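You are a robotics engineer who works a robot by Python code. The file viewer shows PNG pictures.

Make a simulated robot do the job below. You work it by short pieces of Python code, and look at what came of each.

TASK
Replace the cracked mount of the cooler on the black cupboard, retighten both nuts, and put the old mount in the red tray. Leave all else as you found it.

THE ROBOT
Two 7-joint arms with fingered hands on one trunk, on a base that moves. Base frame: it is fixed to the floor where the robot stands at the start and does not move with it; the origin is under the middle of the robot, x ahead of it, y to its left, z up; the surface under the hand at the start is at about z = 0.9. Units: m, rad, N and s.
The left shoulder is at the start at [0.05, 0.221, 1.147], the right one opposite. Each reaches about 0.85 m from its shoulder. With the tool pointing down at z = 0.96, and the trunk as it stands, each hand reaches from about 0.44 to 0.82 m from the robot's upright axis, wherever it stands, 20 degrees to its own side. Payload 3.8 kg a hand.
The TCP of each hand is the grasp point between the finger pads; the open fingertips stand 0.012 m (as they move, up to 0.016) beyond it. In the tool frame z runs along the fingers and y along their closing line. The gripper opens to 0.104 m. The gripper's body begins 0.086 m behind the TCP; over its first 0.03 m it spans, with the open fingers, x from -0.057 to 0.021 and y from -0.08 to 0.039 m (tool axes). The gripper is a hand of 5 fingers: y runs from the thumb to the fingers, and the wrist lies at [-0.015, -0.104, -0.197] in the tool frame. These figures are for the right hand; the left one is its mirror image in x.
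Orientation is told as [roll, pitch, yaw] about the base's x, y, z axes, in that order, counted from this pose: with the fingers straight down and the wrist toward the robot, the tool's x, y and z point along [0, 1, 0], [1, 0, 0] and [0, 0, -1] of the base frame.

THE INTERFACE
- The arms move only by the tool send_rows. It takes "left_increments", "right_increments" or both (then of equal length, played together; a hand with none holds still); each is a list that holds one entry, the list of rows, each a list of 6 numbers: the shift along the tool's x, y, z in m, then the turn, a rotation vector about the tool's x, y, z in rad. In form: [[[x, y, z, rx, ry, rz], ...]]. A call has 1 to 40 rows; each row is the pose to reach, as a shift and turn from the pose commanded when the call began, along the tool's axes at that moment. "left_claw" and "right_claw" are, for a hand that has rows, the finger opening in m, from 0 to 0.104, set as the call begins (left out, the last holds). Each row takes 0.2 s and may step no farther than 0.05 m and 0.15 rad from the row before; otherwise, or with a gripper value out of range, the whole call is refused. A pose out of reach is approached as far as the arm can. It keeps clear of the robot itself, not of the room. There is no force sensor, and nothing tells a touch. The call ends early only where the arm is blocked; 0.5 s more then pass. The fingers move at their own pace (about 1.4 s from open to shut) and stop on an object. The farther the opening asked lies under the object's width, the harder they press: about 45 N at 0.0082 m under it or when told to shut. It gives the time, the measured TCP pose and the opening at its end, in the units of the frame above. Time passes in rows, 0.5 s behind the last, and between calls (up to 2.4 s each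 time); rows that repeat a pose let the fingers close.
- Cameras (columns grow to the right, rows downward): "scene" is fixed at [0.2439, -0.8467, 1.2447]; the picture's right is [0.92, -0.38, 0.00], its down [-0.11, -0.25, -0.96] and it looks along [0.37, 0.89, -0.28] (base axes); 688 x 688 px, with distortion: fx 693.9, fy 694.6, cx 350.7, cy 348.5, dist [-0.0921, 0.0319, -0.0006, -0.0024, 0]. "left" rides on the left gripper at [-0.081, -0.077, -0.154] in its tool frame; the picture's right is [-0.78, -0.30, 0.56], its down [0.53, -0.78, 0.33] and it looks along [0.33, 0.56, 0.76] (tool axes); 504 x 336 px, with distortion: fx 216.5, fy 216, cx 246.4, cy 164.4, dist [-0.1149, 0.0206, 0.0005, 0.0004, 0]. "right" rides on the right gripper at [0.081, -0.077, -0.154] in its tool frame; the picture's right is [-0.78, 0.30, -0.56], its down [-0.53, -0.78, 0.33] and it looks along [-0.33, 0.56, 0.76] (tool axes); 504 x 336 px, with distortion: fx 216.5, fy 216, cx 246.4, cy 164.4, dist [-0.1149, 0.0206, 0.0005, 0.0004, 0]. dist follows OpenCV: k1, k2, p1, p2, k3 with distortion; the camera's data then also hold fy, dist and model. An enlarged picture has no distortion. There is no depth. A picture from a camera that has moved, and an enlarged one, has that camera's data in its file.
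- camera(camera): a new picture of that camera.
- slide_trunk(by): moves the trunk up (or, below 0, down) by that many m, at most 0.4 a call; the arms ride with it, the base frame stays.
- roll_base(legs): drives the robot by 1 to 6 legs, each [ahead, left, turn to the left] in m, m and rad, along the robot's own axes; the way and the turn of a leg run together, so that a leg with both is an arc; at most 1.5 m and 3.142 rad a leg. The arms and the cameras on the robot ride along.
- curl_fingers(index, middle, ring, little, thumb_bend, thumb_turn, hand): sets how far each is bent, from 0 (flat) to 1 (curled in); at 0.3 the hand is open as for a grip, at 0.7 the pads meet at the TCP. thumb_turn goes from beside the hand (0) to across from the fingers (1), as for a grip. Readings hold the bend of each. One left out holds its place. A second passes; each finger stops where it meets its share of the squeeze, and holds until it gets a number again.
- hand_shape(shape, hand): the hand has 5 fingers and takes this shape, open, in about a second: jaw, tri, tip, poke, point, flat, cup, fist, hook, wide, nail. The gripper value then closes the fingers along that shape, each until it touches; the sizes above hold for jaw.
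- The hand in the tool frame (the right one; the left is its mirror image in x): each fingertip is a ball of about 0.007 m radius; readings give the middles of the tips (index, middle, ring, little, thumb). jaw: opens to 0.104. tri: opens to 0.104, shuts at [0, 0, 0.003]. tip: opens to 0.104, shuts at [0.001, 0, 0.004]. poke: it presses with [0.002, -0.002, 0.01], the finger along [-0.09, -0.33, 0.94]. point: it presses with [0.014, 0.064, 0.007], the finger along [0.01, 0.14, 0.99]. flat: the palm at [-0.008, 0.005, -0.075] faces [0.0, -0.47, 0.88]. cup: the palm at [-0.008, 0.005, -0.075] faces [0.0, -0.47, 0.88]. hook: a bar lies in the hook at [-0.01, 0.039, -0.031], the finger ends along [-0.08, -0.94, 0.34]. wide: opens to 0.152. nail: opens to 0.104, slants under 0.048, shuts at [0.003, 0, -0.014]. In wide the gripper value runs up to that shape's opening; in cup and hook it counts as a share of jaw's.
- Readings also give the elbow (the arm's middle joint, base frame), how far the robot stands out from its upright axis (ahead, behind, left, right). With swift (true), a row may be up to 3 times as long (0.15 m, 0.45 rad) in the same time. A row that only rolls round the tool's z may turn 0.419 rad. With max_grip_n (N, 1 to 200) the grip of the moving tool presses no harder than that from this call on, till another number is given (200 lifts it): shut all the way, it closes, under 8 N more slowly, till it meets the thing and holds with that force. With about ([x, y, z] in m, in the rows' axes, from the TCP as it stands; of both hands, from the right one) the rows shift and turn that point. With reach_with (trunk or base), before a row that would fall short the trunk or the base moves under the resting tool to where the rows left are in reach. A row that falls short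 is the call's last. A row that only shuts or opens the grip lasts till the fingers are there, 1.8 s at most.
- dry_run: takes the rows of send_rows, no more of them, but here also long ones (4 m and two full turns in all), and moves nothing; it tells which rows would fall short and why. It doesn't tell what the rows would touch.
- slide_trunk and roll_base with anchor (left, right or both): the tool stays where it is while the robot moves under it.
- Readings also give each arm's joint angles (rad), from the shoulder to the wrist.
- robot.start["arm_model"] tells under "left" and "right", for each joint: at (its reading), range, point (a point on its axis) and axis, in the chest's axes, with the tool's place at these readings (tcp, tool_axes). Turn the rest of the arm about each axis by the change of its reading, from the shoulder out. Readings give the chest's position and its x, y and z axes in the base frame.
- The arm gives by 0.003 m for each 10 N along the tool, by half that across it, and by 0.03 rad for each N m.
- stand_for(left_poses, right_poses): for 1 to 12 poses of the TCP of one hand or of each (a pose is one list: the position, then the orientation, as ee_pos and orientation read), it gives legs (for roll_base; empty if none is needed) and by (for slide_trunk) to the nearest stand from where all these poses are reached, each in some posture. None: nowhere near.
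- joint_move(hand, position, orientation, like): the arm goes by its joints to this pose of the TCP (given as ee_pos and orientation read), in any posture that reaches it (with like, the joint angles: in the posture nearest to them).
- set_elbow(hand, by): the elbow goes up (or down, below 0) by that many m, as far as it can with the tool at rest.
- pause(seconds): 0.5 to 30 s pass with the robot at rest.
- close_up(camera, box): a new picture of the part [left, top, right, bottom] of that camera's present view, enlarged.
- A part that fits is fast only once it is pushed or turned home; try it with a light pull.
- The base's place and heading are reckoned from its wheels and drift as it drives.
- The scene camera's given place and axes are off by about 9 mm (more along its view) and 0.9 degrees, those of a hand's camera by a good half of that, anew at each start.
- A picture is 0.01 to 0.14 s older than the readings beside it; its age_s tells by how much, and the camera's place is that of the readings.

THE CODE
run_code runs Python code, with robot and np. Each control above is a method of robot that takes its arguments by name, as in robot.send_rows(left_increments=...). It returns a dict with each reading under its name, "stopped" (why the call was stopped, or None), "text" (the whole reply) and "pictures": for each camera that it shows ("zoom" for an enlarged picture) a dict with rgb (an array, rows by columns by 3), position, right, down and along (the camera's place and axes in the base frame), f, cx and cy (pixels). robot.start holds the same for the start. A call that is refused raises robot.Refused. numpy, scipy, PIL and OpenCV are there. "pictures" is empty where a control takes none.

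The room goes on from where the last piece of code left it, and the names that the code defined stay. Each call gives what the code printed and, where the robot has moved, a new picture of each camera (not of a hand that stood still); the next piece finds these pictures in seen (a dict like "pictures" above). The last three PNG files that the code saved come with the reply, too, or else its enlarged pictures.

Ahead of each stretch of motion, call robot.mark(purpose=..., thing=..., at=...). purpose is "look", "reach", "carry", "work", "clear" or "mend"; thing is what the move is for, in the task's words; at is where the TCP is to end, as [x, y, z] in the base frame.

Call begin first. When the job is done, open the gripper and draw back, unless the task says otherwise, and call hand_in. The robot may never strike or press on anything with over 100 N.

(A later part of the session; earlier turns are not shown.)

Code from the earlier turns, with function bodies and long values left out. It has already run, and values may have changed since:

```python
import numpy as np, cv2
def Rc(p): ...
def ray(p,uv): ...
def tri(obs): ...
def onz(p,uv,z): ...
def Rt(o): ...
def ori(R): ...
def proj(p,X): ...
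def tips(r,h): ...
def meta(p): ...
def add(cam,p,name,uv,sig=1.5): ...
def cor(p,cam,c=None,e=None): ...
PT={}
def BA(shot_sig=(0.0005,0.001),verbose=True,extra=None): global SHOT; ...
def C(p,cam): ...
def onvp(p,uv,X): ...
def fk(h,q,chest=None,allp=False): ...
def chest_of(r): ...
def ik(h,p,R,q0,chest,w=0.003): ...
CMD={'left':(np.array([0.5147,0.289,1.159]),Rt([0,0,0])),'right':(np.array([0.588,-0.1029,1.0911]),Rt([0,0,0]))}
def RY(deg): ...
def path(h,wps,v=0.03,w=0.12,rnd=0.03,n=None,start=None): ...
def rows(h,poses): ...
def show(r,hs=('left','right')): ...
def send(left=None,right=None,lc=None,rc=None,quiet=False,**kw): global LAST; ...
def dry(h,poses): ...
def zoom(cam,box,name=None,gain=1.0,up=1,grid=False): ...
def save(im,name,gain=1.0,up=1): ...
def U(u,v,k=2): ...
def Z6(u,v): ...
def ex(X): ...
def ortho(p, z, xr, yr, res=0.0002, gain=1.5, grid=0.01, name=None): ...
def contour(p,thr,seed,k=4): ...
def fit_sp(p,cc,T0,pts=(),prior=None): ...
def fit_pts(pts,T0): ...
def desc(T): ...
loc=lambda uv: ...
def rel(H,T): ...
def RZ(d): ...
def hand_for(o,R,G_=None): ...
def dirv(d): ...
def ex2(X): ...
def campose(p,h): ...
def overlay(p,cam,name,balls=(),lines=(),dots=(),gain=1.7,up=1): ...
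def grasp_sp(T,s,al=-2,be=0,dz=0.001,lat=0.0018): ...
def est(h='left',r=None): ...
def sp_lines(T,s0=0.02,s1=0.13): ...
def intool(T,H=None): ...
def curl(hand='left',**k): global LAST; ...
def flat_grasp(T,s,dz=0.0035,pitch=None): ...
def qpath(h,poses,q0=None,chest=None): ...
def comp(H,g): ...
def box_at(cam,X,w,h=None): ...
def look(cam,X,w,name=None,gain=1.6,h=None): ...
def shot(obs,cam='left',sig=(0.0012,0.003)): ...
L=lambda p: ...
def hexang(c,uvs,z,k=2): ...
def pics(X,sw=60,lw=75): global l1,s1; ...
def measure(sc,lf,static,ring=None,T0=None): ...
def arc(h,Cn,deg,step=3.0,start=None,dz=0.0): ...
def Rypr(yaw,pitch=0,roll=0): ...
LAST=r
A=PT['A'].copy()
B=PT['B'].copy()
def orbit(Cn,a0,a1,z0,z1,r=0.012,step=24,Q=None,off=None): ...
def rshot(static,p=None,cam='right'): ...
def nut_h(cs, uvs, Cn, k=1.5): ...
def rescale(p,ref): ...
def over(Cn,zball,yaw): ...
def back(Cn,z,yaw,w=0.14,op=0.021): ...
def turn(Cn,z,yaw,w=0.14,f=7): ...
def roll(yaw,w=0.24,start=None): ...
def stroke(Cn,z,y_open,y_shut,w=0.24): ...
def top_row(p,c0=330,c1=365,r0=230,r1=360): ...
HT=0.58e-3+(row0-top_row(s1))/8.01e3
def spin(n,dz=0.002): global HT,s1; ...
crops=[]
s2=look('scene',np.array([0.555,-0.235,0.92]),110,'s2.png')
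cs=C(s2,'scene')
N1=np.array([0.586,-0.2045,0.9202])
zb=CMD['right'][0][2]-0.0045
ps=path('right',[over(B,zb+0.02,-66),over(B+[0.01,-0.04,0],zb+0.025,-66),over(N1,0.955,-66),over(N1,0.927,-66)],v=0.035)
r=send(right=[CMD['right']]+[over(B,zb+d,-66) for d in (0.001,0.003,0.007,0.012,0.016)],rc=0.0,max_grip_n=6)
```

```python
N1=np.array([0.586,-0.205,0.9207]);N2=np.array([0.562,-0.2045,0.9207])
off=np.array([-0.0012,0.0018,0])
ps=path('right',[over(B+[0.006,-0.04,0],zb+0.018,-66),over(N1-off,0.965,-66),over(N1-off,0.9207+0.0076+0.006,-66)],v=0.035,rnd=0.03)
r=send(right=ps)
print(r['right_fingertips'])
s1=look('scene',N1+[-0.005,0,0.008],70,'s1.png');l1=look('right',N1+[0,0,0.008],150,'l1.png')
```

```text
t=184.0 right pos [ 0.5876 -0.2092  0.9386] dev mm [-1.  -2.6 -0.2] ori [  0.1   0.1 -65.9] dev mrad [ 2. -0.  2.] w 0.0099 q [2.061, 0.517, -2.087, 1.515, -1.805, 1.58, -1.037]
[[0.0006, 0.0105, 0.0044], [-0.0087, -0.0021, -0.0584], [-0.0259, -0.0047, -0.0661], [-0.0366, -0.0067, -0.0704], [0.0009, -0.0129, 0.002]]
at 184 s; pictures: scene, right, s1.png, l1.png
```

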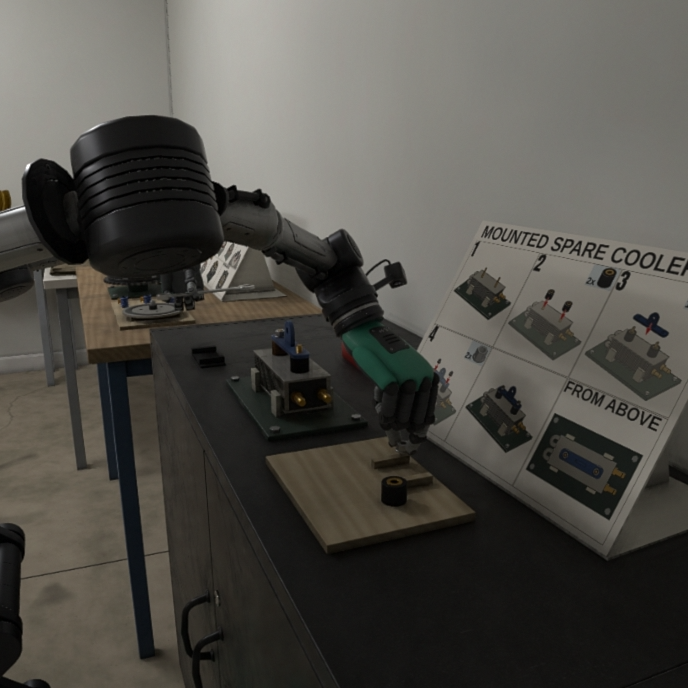

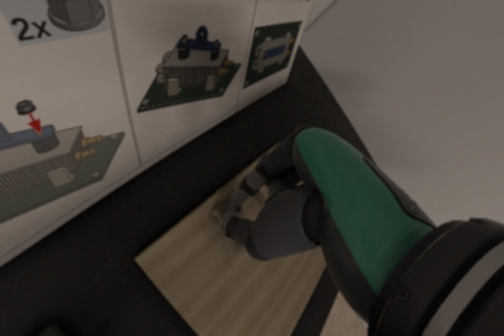

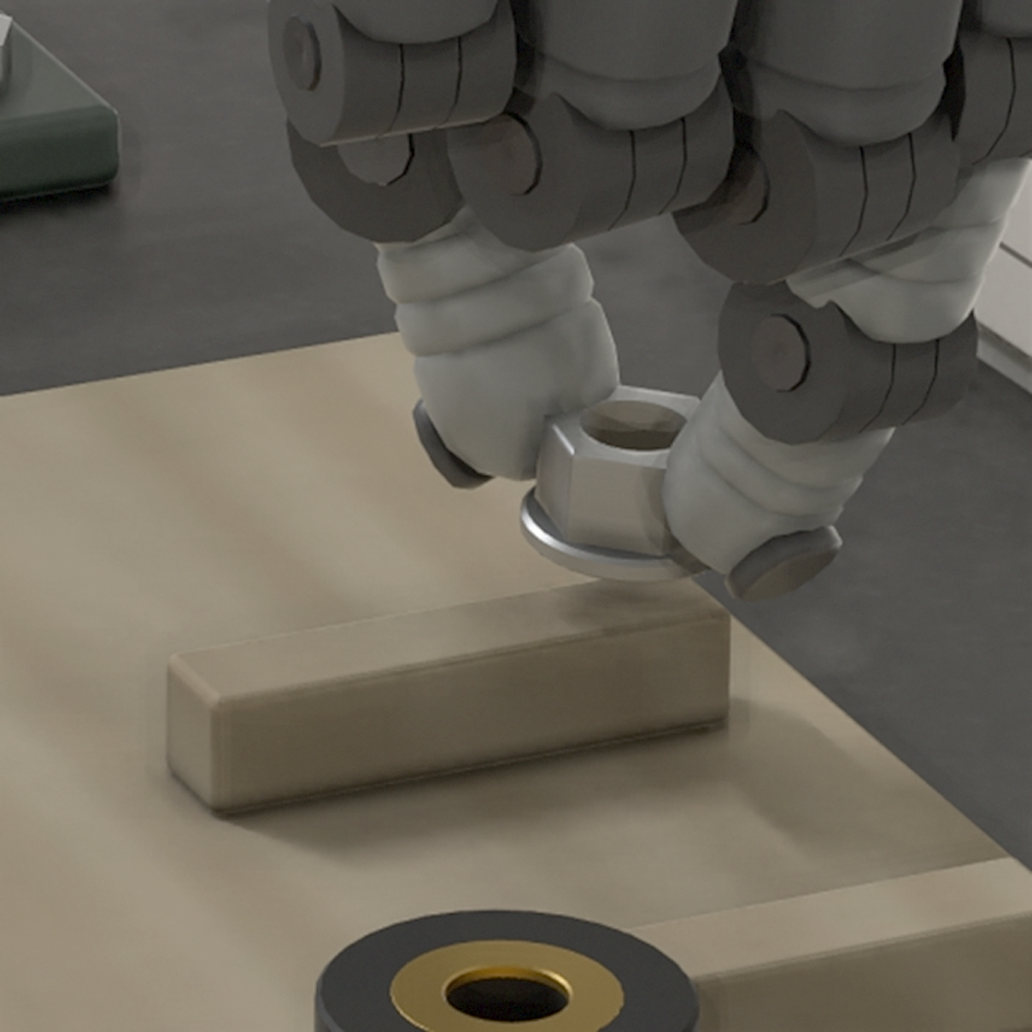

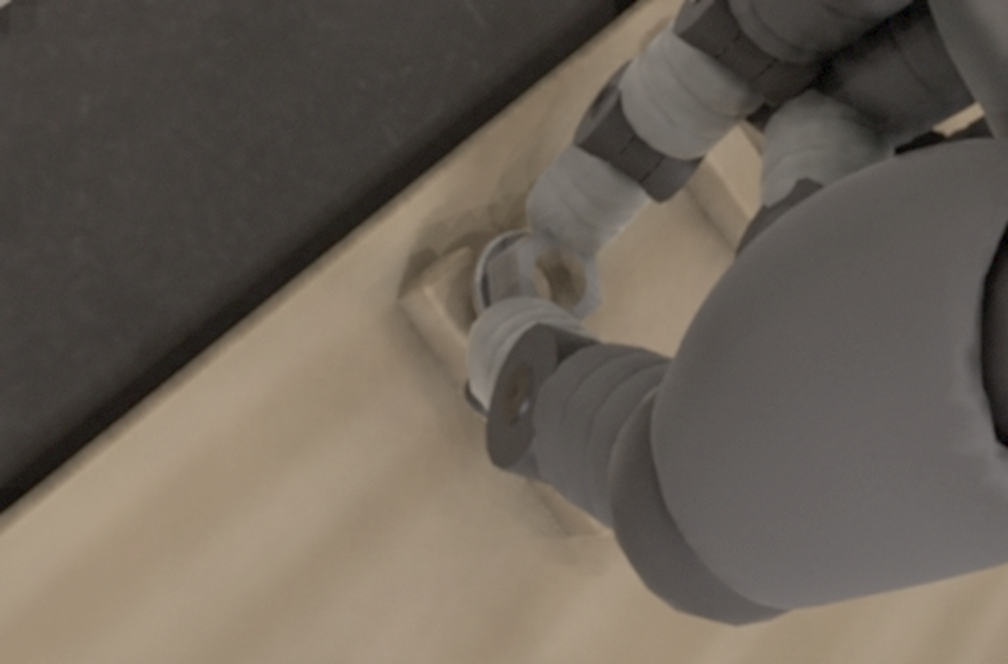

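```python
cs=C(s1,'scene');cr=C(l1,'right')
print('nut top',tri([(cs,U(635,423,1.5)),(cr,U(562,277,2))]))
print('corner',tri([(cs,U(730,611,1.5)),(cr,U(471,250,2))]))
print(onz(cr,U(422,292,2),0.9207),onz(cr,U(471,250,2),0.9207),onz(cr,U(400,299,2),0.9102))
a=np.linspace(0,2*np.pi,40);ring=lambda c,r:np.array(c)+r*np.c_[np.cos(a),np.sin(a),0*a]
```

```text
nut top (array([ 0.5877, -0.2099,  0.9377]), [0.0, 0.0])
corner (array([ 0.5958, -0.2108,  0.9206]), [0.0002, 0.0002])
[ 0.596  -0.2005  0.9207] [ 0.5956 -0.2107  0.9207] [ 0.5954 -0.2023  0.9102]
at 184 s; pictures: none, as the robot has not moved
```

```python
s1=look('scene',N1+[-0.005,0,0.008],70,'s1.png');l1=look('right',N1+[0,0,0.012],100,'l1.png')
```

```text
at 184 s; pictures: s1.png, l1.png
```

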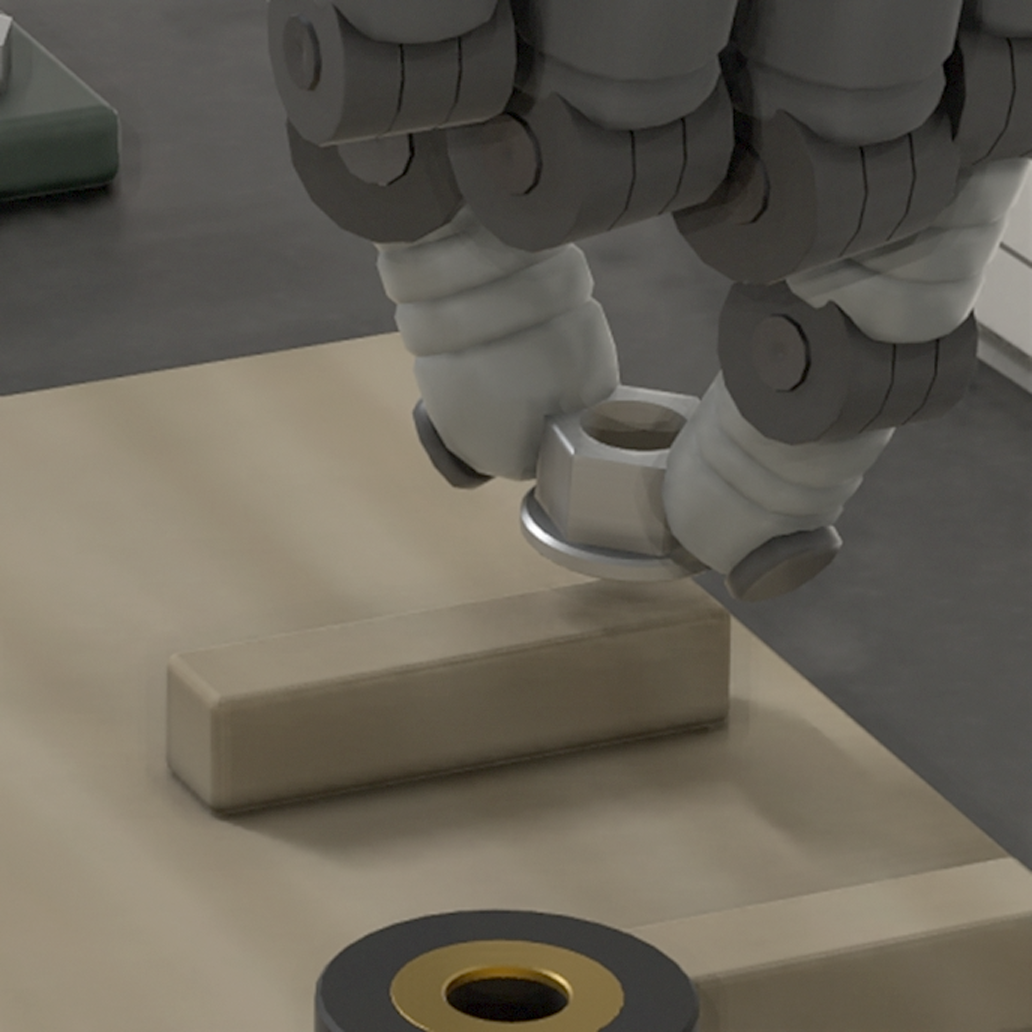

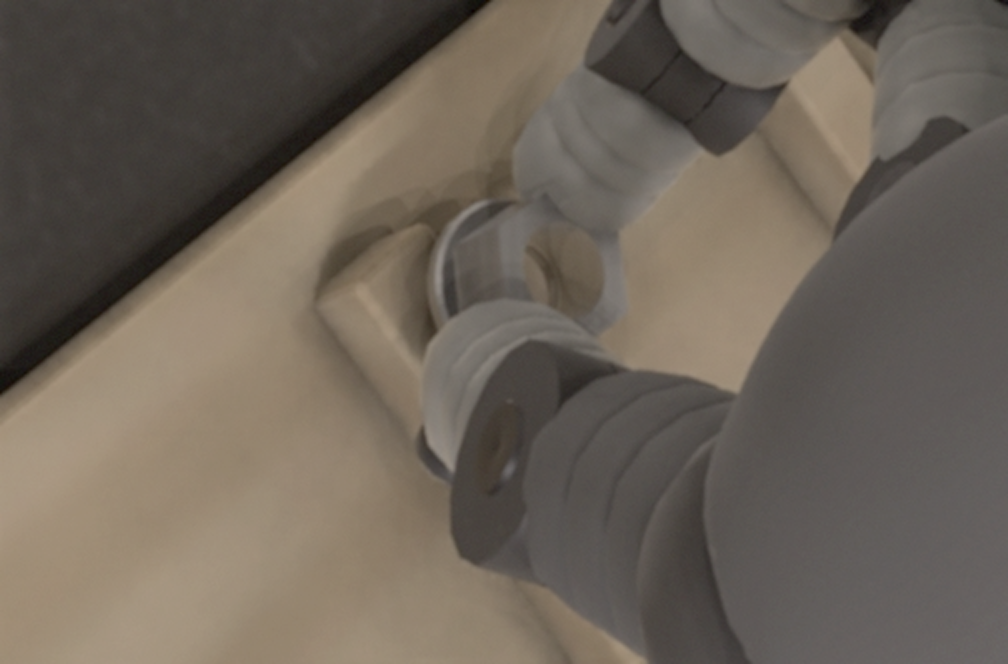

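```python
p,Q=CMD['right']
r=send(right=[(p+[-0.0006,0.002,-0.002],Q),(p+[-0.001,0.0036,-0.0055],Q),(p+[-0.001,0.0036,-0.0082],Q)])
s1=look('scene',N1+[-0.005,0,0.008],70,'s1.png');l1=look('right',N1+[0,0,0.006],100,'l1.png')
```

```text
t=184.9 right pos [ 0.5869 -0.2045  0.9311] dev mm [-0.7 -1.5  0.5] ori [  0.1   0.  -65.9] dev mrad [ 0. -1.  2.] w 0.01 q [2.047, 0.506, -2.089, 1.513, -1.812, 1.573, -1.021]
at 185 s; pictures: scene, right, s1.png, l1.png
```

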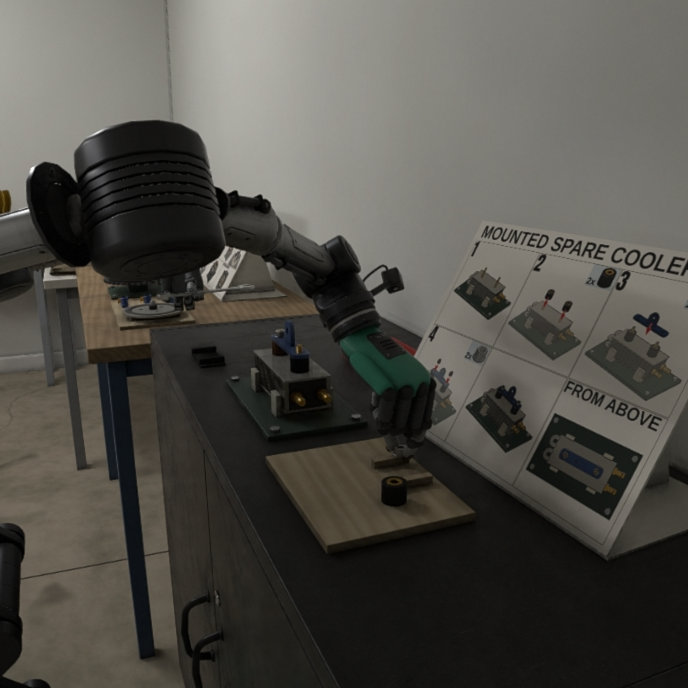

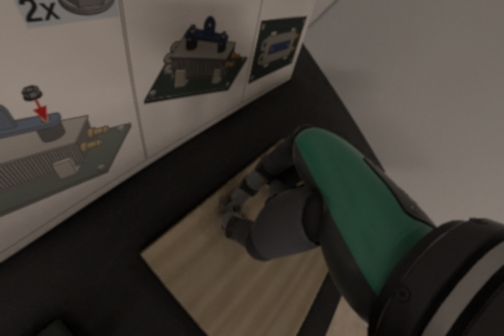

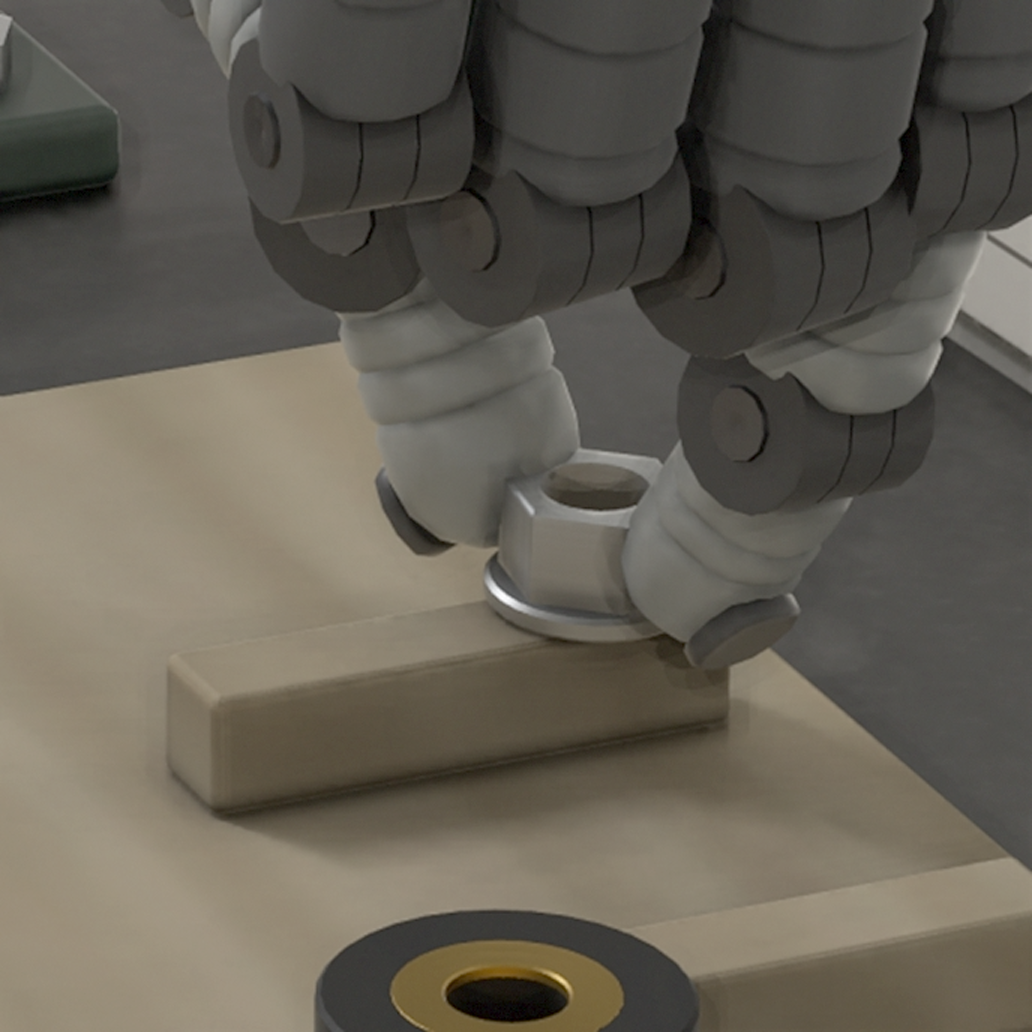

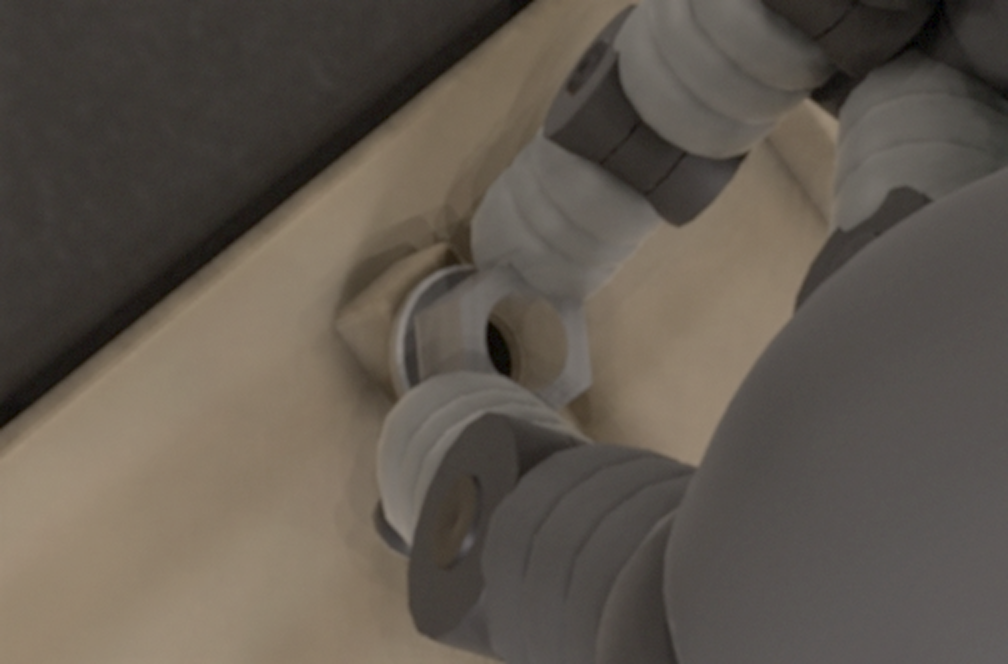

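```python
cs=C(s1,'scene');cr=rshot([(np.array([0.5958,-0.2108,0.9206]),(449,243))])
print('nut top',tri([(cs,U(597,486,1.5)),(cr,U(527,340,2))]))
print(robot.start['arm_model']['right'])
```

```text
shot corr [ 1.0529 -1.0666  0.4522 -1.4015 -1.0084  0.8848] res [ 0.  -0.2]
nut top (array([ 0.5868, -0.2052,  0.9306]), [0.0001, 0.0001])
{'at': [1.63991, 0.57386, -1.07076, 1.64375, -2.15251, 1.65876, -2.25078], 'range': [[-1.15192, 2.96706], [-0.40143, 2.56563], [-2.56563, 2.56563], [0.03491, 2.51327], [-2.86234, 2.86234], [-2.00713, 2.00713], [-3.00197, 3.00197]], 'point': [[0.0396, -0.1521, 0.0002], [0.0396, -0.2212, 0.0002], [0.113, -0.2687, 0.0053], [0.2974, -0.3579, 0.0323], [0.3629, -0.2911, 0.0883], [0.4476, -0.1183, 0.2011], [0.4865, -0.1183, 0.1623]], 'axis': [[0.0, -1.0, -0.0001], [0.0694, 0.0001, -0.9976], [0.8378, -0.5429, 0.0582], [-0.3206, -0.4027, 0.8573], [0.3798, 0.7745, 0.5059], [-0.5488, 0.6288, -0.5508], [0.7084, 0.0001, -0.7058]], 'slides': [False, False, False, False, False, False, False], 'tcp': [0.5788, -0.1033, 0.0205], 'tool_axes': [[-0.0001, 1.0, 0.0001], [0.99, 0.0, 0.141], [0.141, 0.0002, -0.99]]}
at 185 s; pictures: none, as the robot has not moved
```

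```python
p,Q=CMD['right']
tgt=over(A,0.9997,-32.2)
ps=path('right',[(p+[0,0,0.03],Q),over(np.array([0.565,-0.09]),1.04,-55),over(A,1.05,-32.2),over(A,1.012,-32.2)],v=0.04,rnd=0.035,start=(p+[0,0,-0.0007],Q))
ps=[(p+[0,0,-0.0007],Q)]*2+ps+[over(A,1.005,-32.2),over(A,1.001,-32.2),tgt]
print(np.round([x[0] for x in ps],3))
dry('right',ps+path('right',[over(A,0.9997,57.8),over(A,0.9997,-62.2)],w=0.3,start=tgt))
```

```text
[[ 0.588 -0.203  0.93 ]
 [ 0.588 -0.203  0.93 ]
 [ 0.588 -0.203  0.946]
 [ 0.585 -0.189  0.971]
 [ 0.579 -0.158  0.994]
 [ 0.573 -0.128  1.016]
 [ 0.568 -0.096  1.037]
 [ 0.563 -0.06   1.046]
 [ 0.559 -0.022  1.048]
 [ 0.554  0.016  1.05 ]
 [ 0.55   0.055  1.052]
 [ 0.545  0.092  1.053]
 [ 0.544  0.103  1.033]
 [ 0.544  0.103  1.016]
 [ 0.544  0.103  1.009]
 [ 0.544  0.103  1.005]
 [ 0.544  0.103  1.004]]
every row is in reach
right fingertips at the last pose, as now bent (base frame): [[0.548, 0.095, 1.0], [0.535, 0.101, 1.063], [0.519, 0.095, 1.07], [0.507, 0.091, 1.074], [0.538, 0.115, 1.002]]
at 185 s; pictures: scene
```

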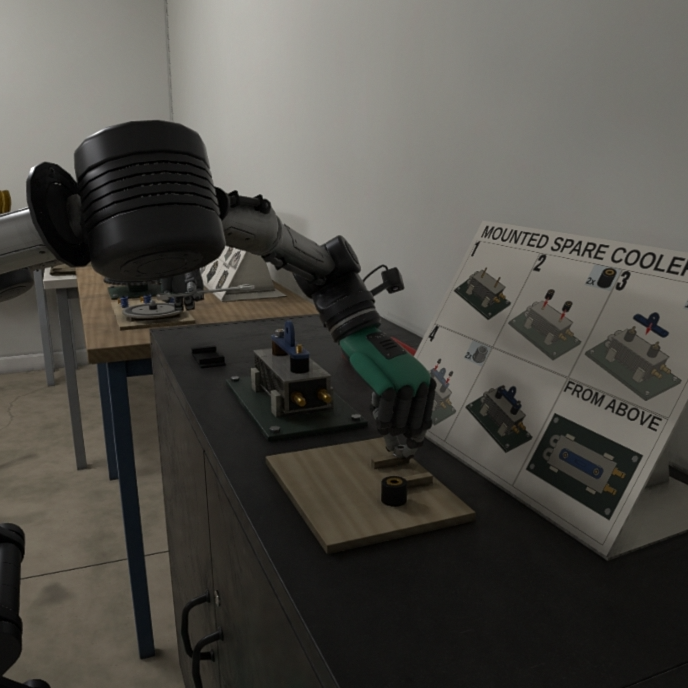

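```python
robot.mark(purpose='clear',thing='right nut, set down on the board',at=list(p))
r=send(right=ps[:1],rc=0.021)
robot.mark(purpose='reach',thing='left nut',at=list(tgt[0]))
r=send(right=[(p+[0,0,0.004],Q)]+ps[2:]);print(r['right_fingertips'])
s2=look('scene',N1+[-0.005,0,0.008],70,'s2.png');s1=look('scene',A,60,'s1.png');l1=look('right',A,120,'l1.png')
```

```text
t=186.5 right pos [ 0.5869 -0.2043  0.9293] dev mm [-0.7 -1.3 -0.6] ori [  0.1   0.1 -65.9] dev mrad [ 2. -0.  2.] w 0.018 q [2.044, 0.504, -2.089, 1.511, -1.812, 1.571, -1.019]
t=190.2 right pos [0.5422 0.1031 1.0046] dev mm [-1.8 -0.2  0.4] ori [ -0.1   0.1 -32.3] dev mrad [-1.  2. -1.] w 0.0176 q [1.936, -0.101, -1.658, 1.22, -1.95, 1.73, -1.318]
[[0.0001, 0.0182, 0.0041], [-0.0091, -0.0037, -0.0479], [-0.0256, -0.007, -0.0558], [-0.0356, -0.0077, -0.0619], [-0.0006, -0.0183, 0.0041]]
at 190 s; pictures: scene, right, s2.png, s1.png, l1.png
```

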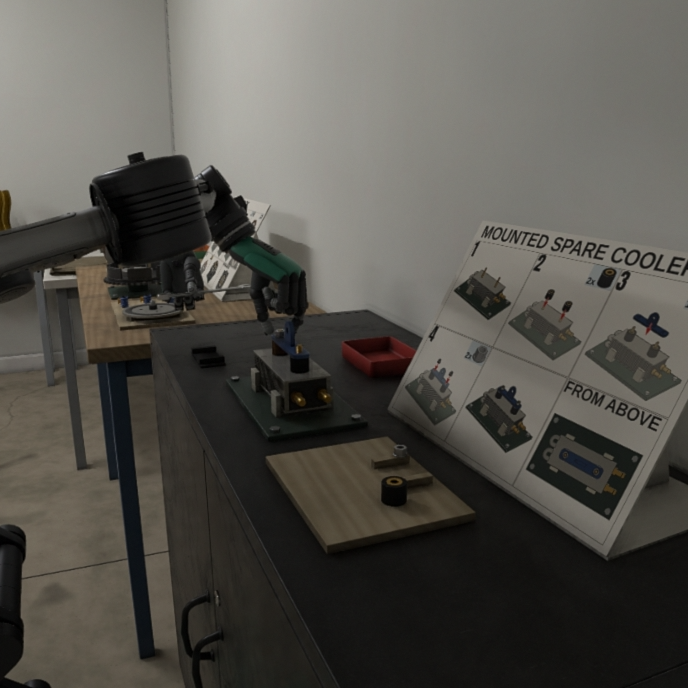

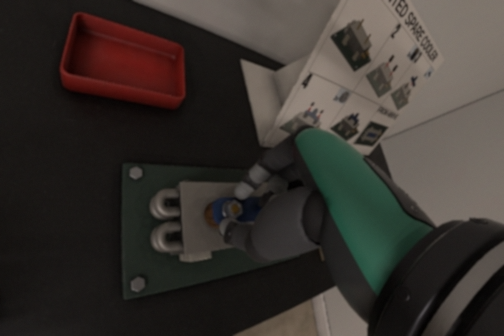

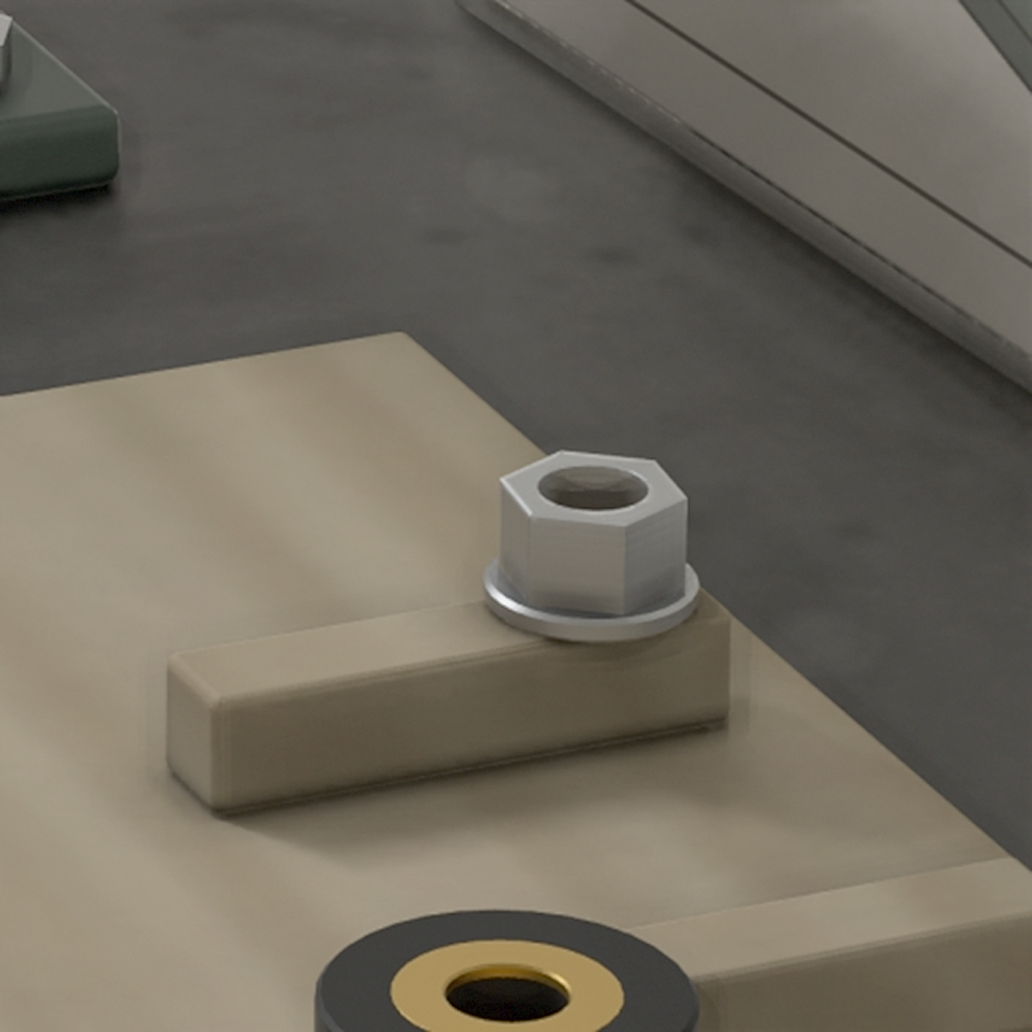

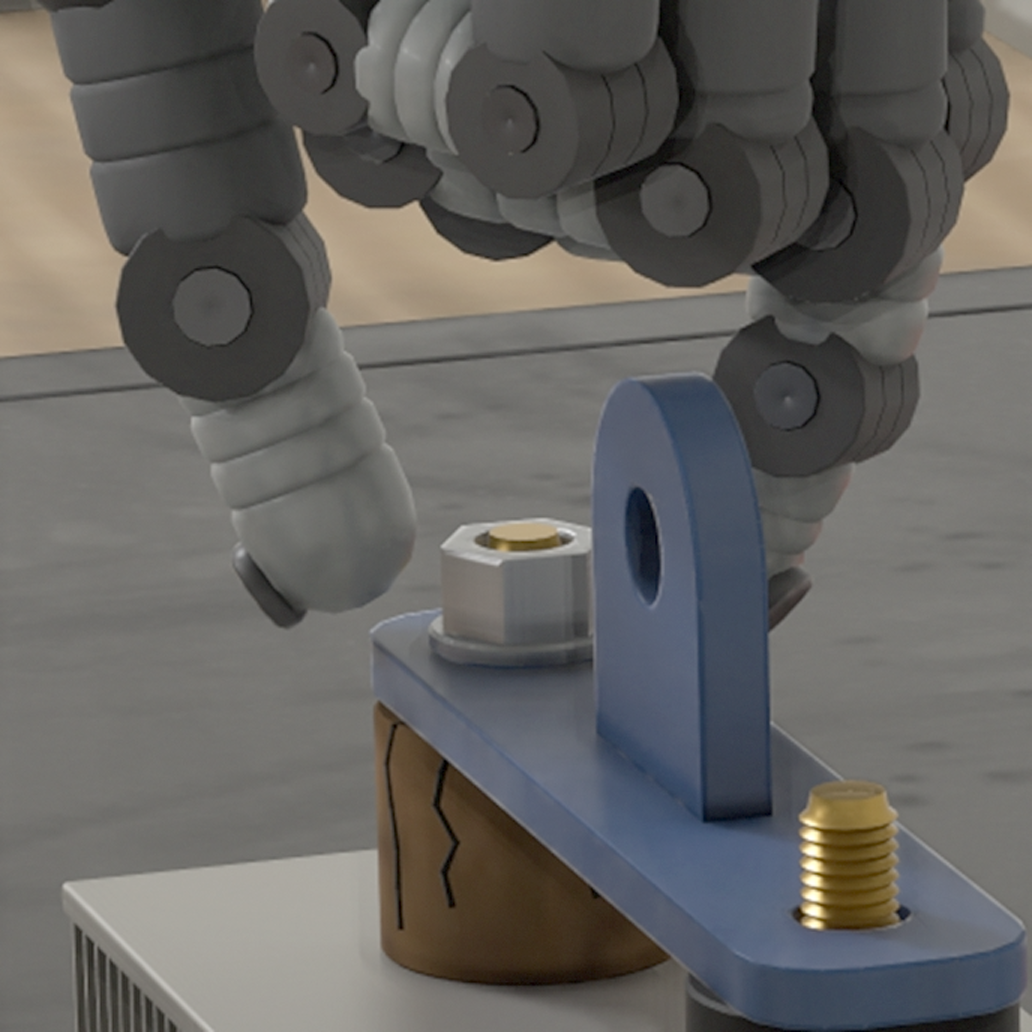

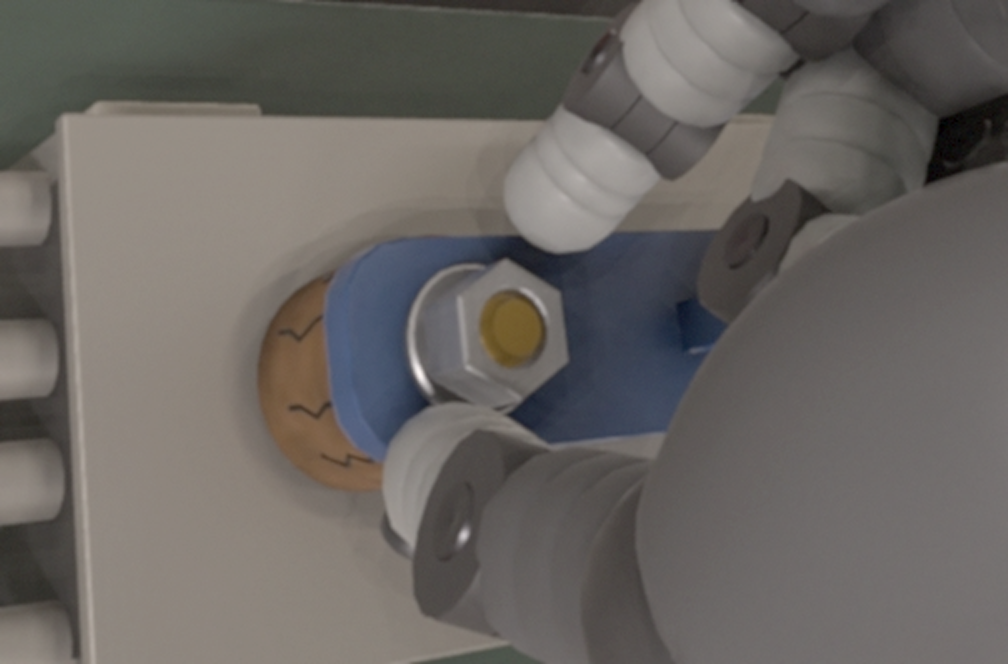

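```python
robot.mark(purpose='work',thing='unscrew the left nut',at=list(over(A,1.003,57.8)[0]))
rowA0=top_row(s1);print(rowA0)
stroke(A,0.9998,-62.2,57.8)
s1=look('scene',A,60,'s1.png');l1=look('right',A,120,'l1.png');print(top_row(s1),LAST['right_joint angles'],LAST['stopped'],LAST['right_orientation'])
```

```text
236.664603214958
t 193.8 yaw 57.9 z 1.0033 tips [0.0011, 0.0107, 0.0032] [0.0011, -0.0121, 0.0026] 236.63511151888648 [1.909, -0.342, -1.681, 0.787, -1.861, 1.941, -1.04] None [0.0, 0.005, -1.088]
at 197 s; pictures: scene, right, s1.png, l1.png
```

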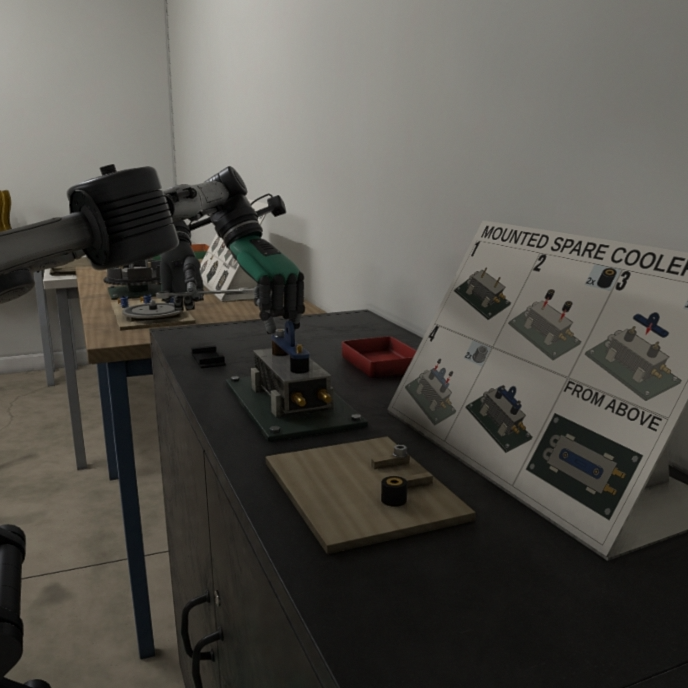

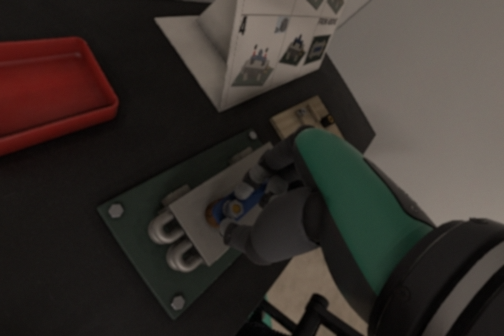

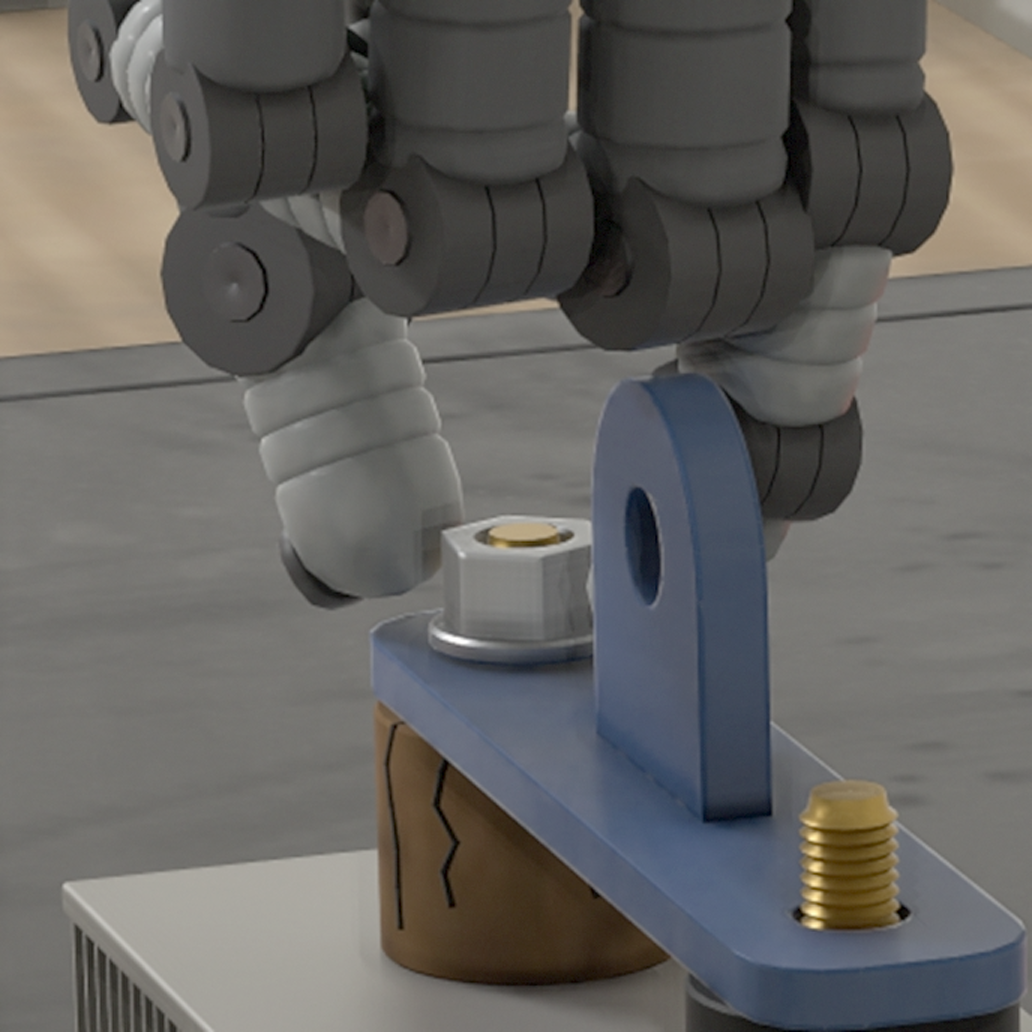

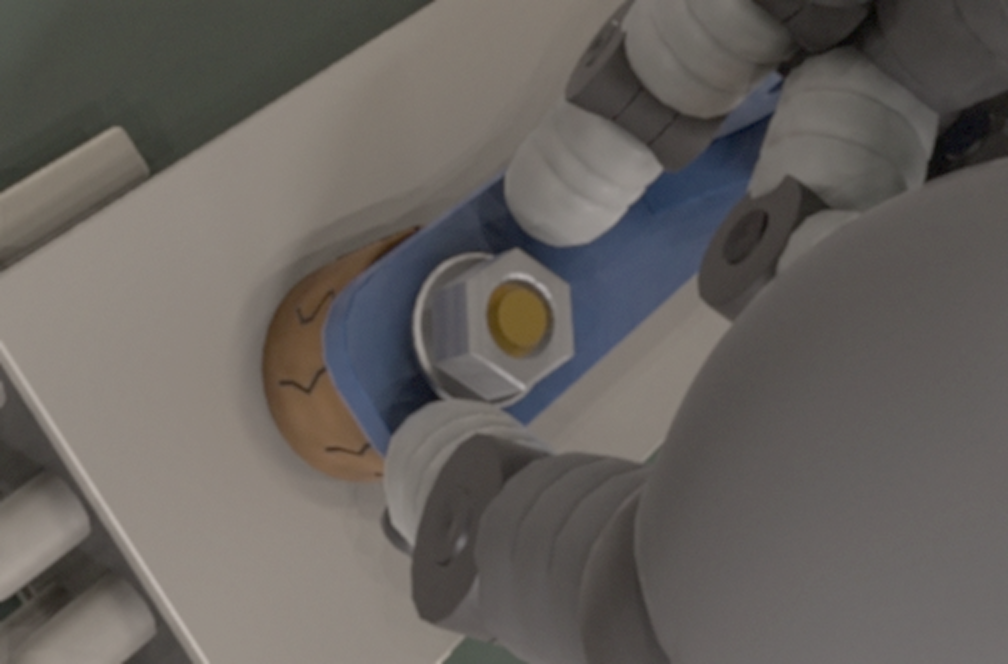

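```python
cs=C(s1,'scene');kA=abs(np.diff(proj(cs,np.array([A,A+[0,0,0.001]]))[:,1])[0])*1e3
rowA=top_row(s1,r0=275,r1=380);print(rowA*1.5,kA)
HT=-0.24e-3
def spinA(n):
    global HT,s1
    for k in range(n):
        stroke(A,max(0.9998,A[2]+HT+0.0004-0.0022),-62.2,57.8)
        s1=look('scene',A,60);h=-0.24e-3+(rowA-top_row(s1,r0=275,r1=380))/kA
        print('height',round(h*1e3,2),LAST['right_joint angles'][1::4]);crops.append(s1['rgb'][260:480,250:450])
        d=h-HT;HT=h
        if not 0.00025<d<0.0006 or LAST['stopped']: break
crops=[];spinA(5);save(np.hstack(crops),'m.png',1.6,1.2)
```

```text
515.3805113542896 7435.80069812532
t 200.8 yaw 57.6 z 1.0044 tips [0.0015, 0.0103, 0.0038] [0.0005, -0.012, 0.003] height 0.17 [-0.344, 1.936]
t 208.1 yaw 58.0 z 1.0031 tips [0.0009, 0.0115, 0.0035] [0.0009, -0.0125, 0.0031] height 0.58 [-0.346, 1.943]
t 215.5 yaw 57.7 z 1.0043 tips [0.0011, 0.0107, 0.0044] [0.0011, -0.0128, 0.0029] height 0.99 [-0.353, 1.939]
t 222.8 yaw 57.8 z 1.0046 tips [0.0011, 0.0106, 0.0043] [0.0008, -0.0124, 0.0027] height 1.39 [-0.349, 1.934]
t 230.2 yaw 57.7 z 1.0046 tips [0.0009, 0.0114, 0.0036] [0.0009, -0.0123, 0.0028] height 1.8 [-0.346, 1.941]
at 234 s; pictures: scene, m.png
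```

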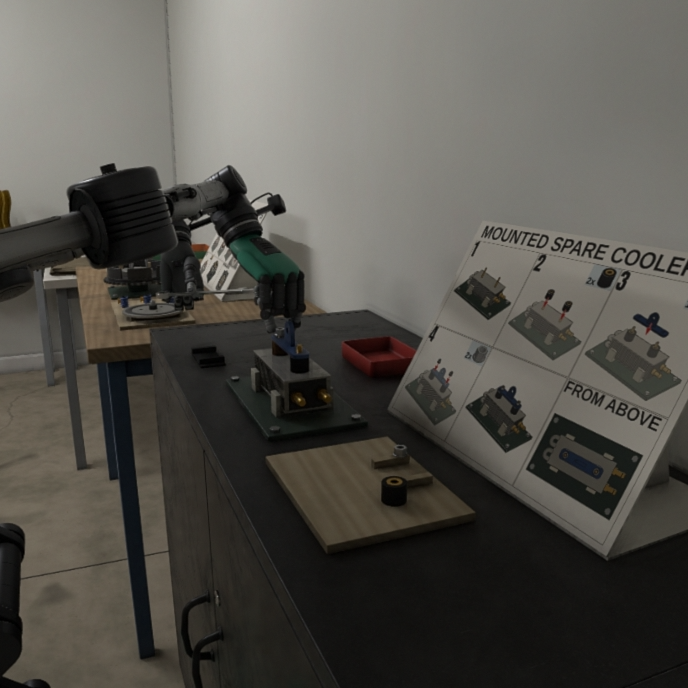

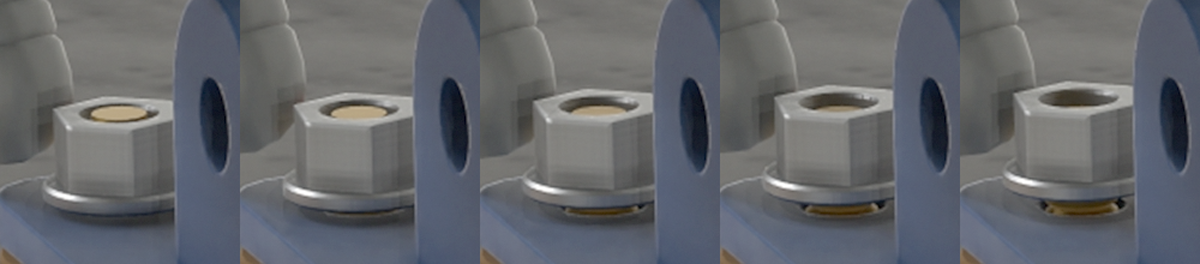

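```python
crops=[];spinA(5);save(np.hstack(crops),'m.png',1.6,1.2)
```

```text
t 237.5 yaw 57.7 z 1.0048 tips [0.001, 0.0106, 0.0029] [0.0008, -0.0126, 0.0021] height 2.21 [-0.349, 1.937]
t 244.7 yaw 57.9 z 1.0053 tips [0.0012, 0.0109, 0.0037] [0.0011, -0.0125, 0.0031] height 2.64 [-0.354, 1.953]
t 251.9 yaw 58.0 z 1.0071 tips [0.0007, 0.0114, 0.0041] [0.0006, -0.0134, 0.0033] height 3.05 [-0.347, 1.941]
t 259.2 yaw 58.1 z 1.0053 tips [0.0017, 0.011, 0.0036] [-0.0001, -0.013, 0.0019] height 3.48 [-0.346, 1.937]
t 266.4 yaw 58.0 z 1.0058 tips [0.0014, 0.0107, 0.0035] [-0.0006, -0.0119, 0.003] height 3.9 [-0.349, 1.943]
at 270 s; pictures: scene, m.png
```

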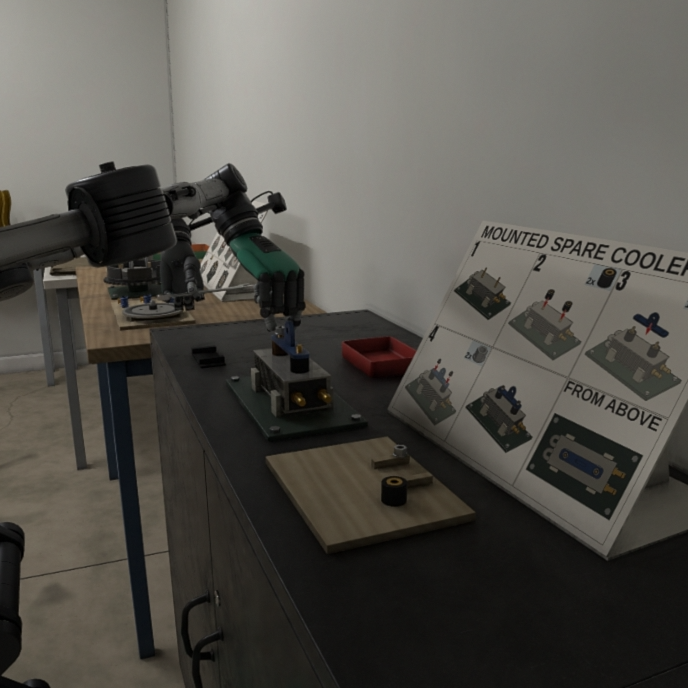

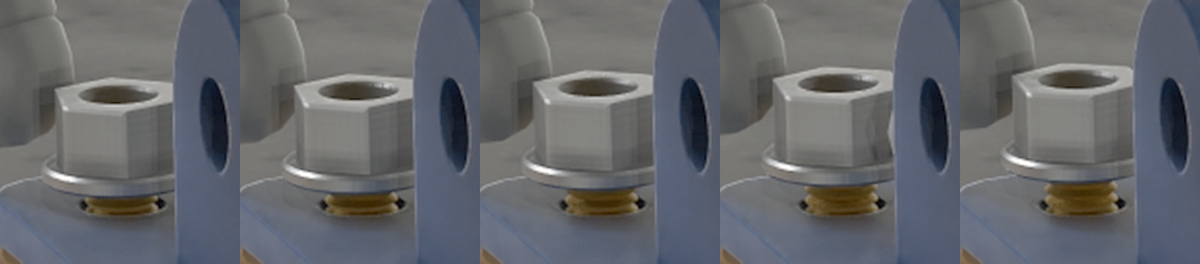

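```python
zb=CMD['right'][0][2]-0.0045;print(zb)
r=send(right=[CMD['right']]+roll(58.5)+[over(A,zb+d,58.5) for d in (0.0005,0.0015,0.004,0.008,0.013,0.016)],rc=0.0,max_grip_n=6)
print(r['right_fingertips'])
s1=look('scene',A+[0,0,0.012],60,'s1.png');l1=look('right',A+[0,0,0.018],120,'l1.png')
```

```text
1.0032010776293623
t=275.0 right pos [0.5434 0.1017 1.0236] dev mm [-0.6 -1.6 -0.1] ori [ 0.1  0.  58.4] dev mrad [ 1.  1. -1.] w 0.006 q [1.819, 0.291, -1.497, 1.415, -1.564, 1.045, -3.011]
[[0.0008, 0.0108, 0.0045], [-0.0081, -0.0024, -0.0583], [-0.0247, -0.0051, -0.0648], [-0.0381, -0.0063, -0.0694], [-0.0006, -0.0132, 0.0028]]
at 275 s; pictures: scene, right, s1.png, l1.png
```

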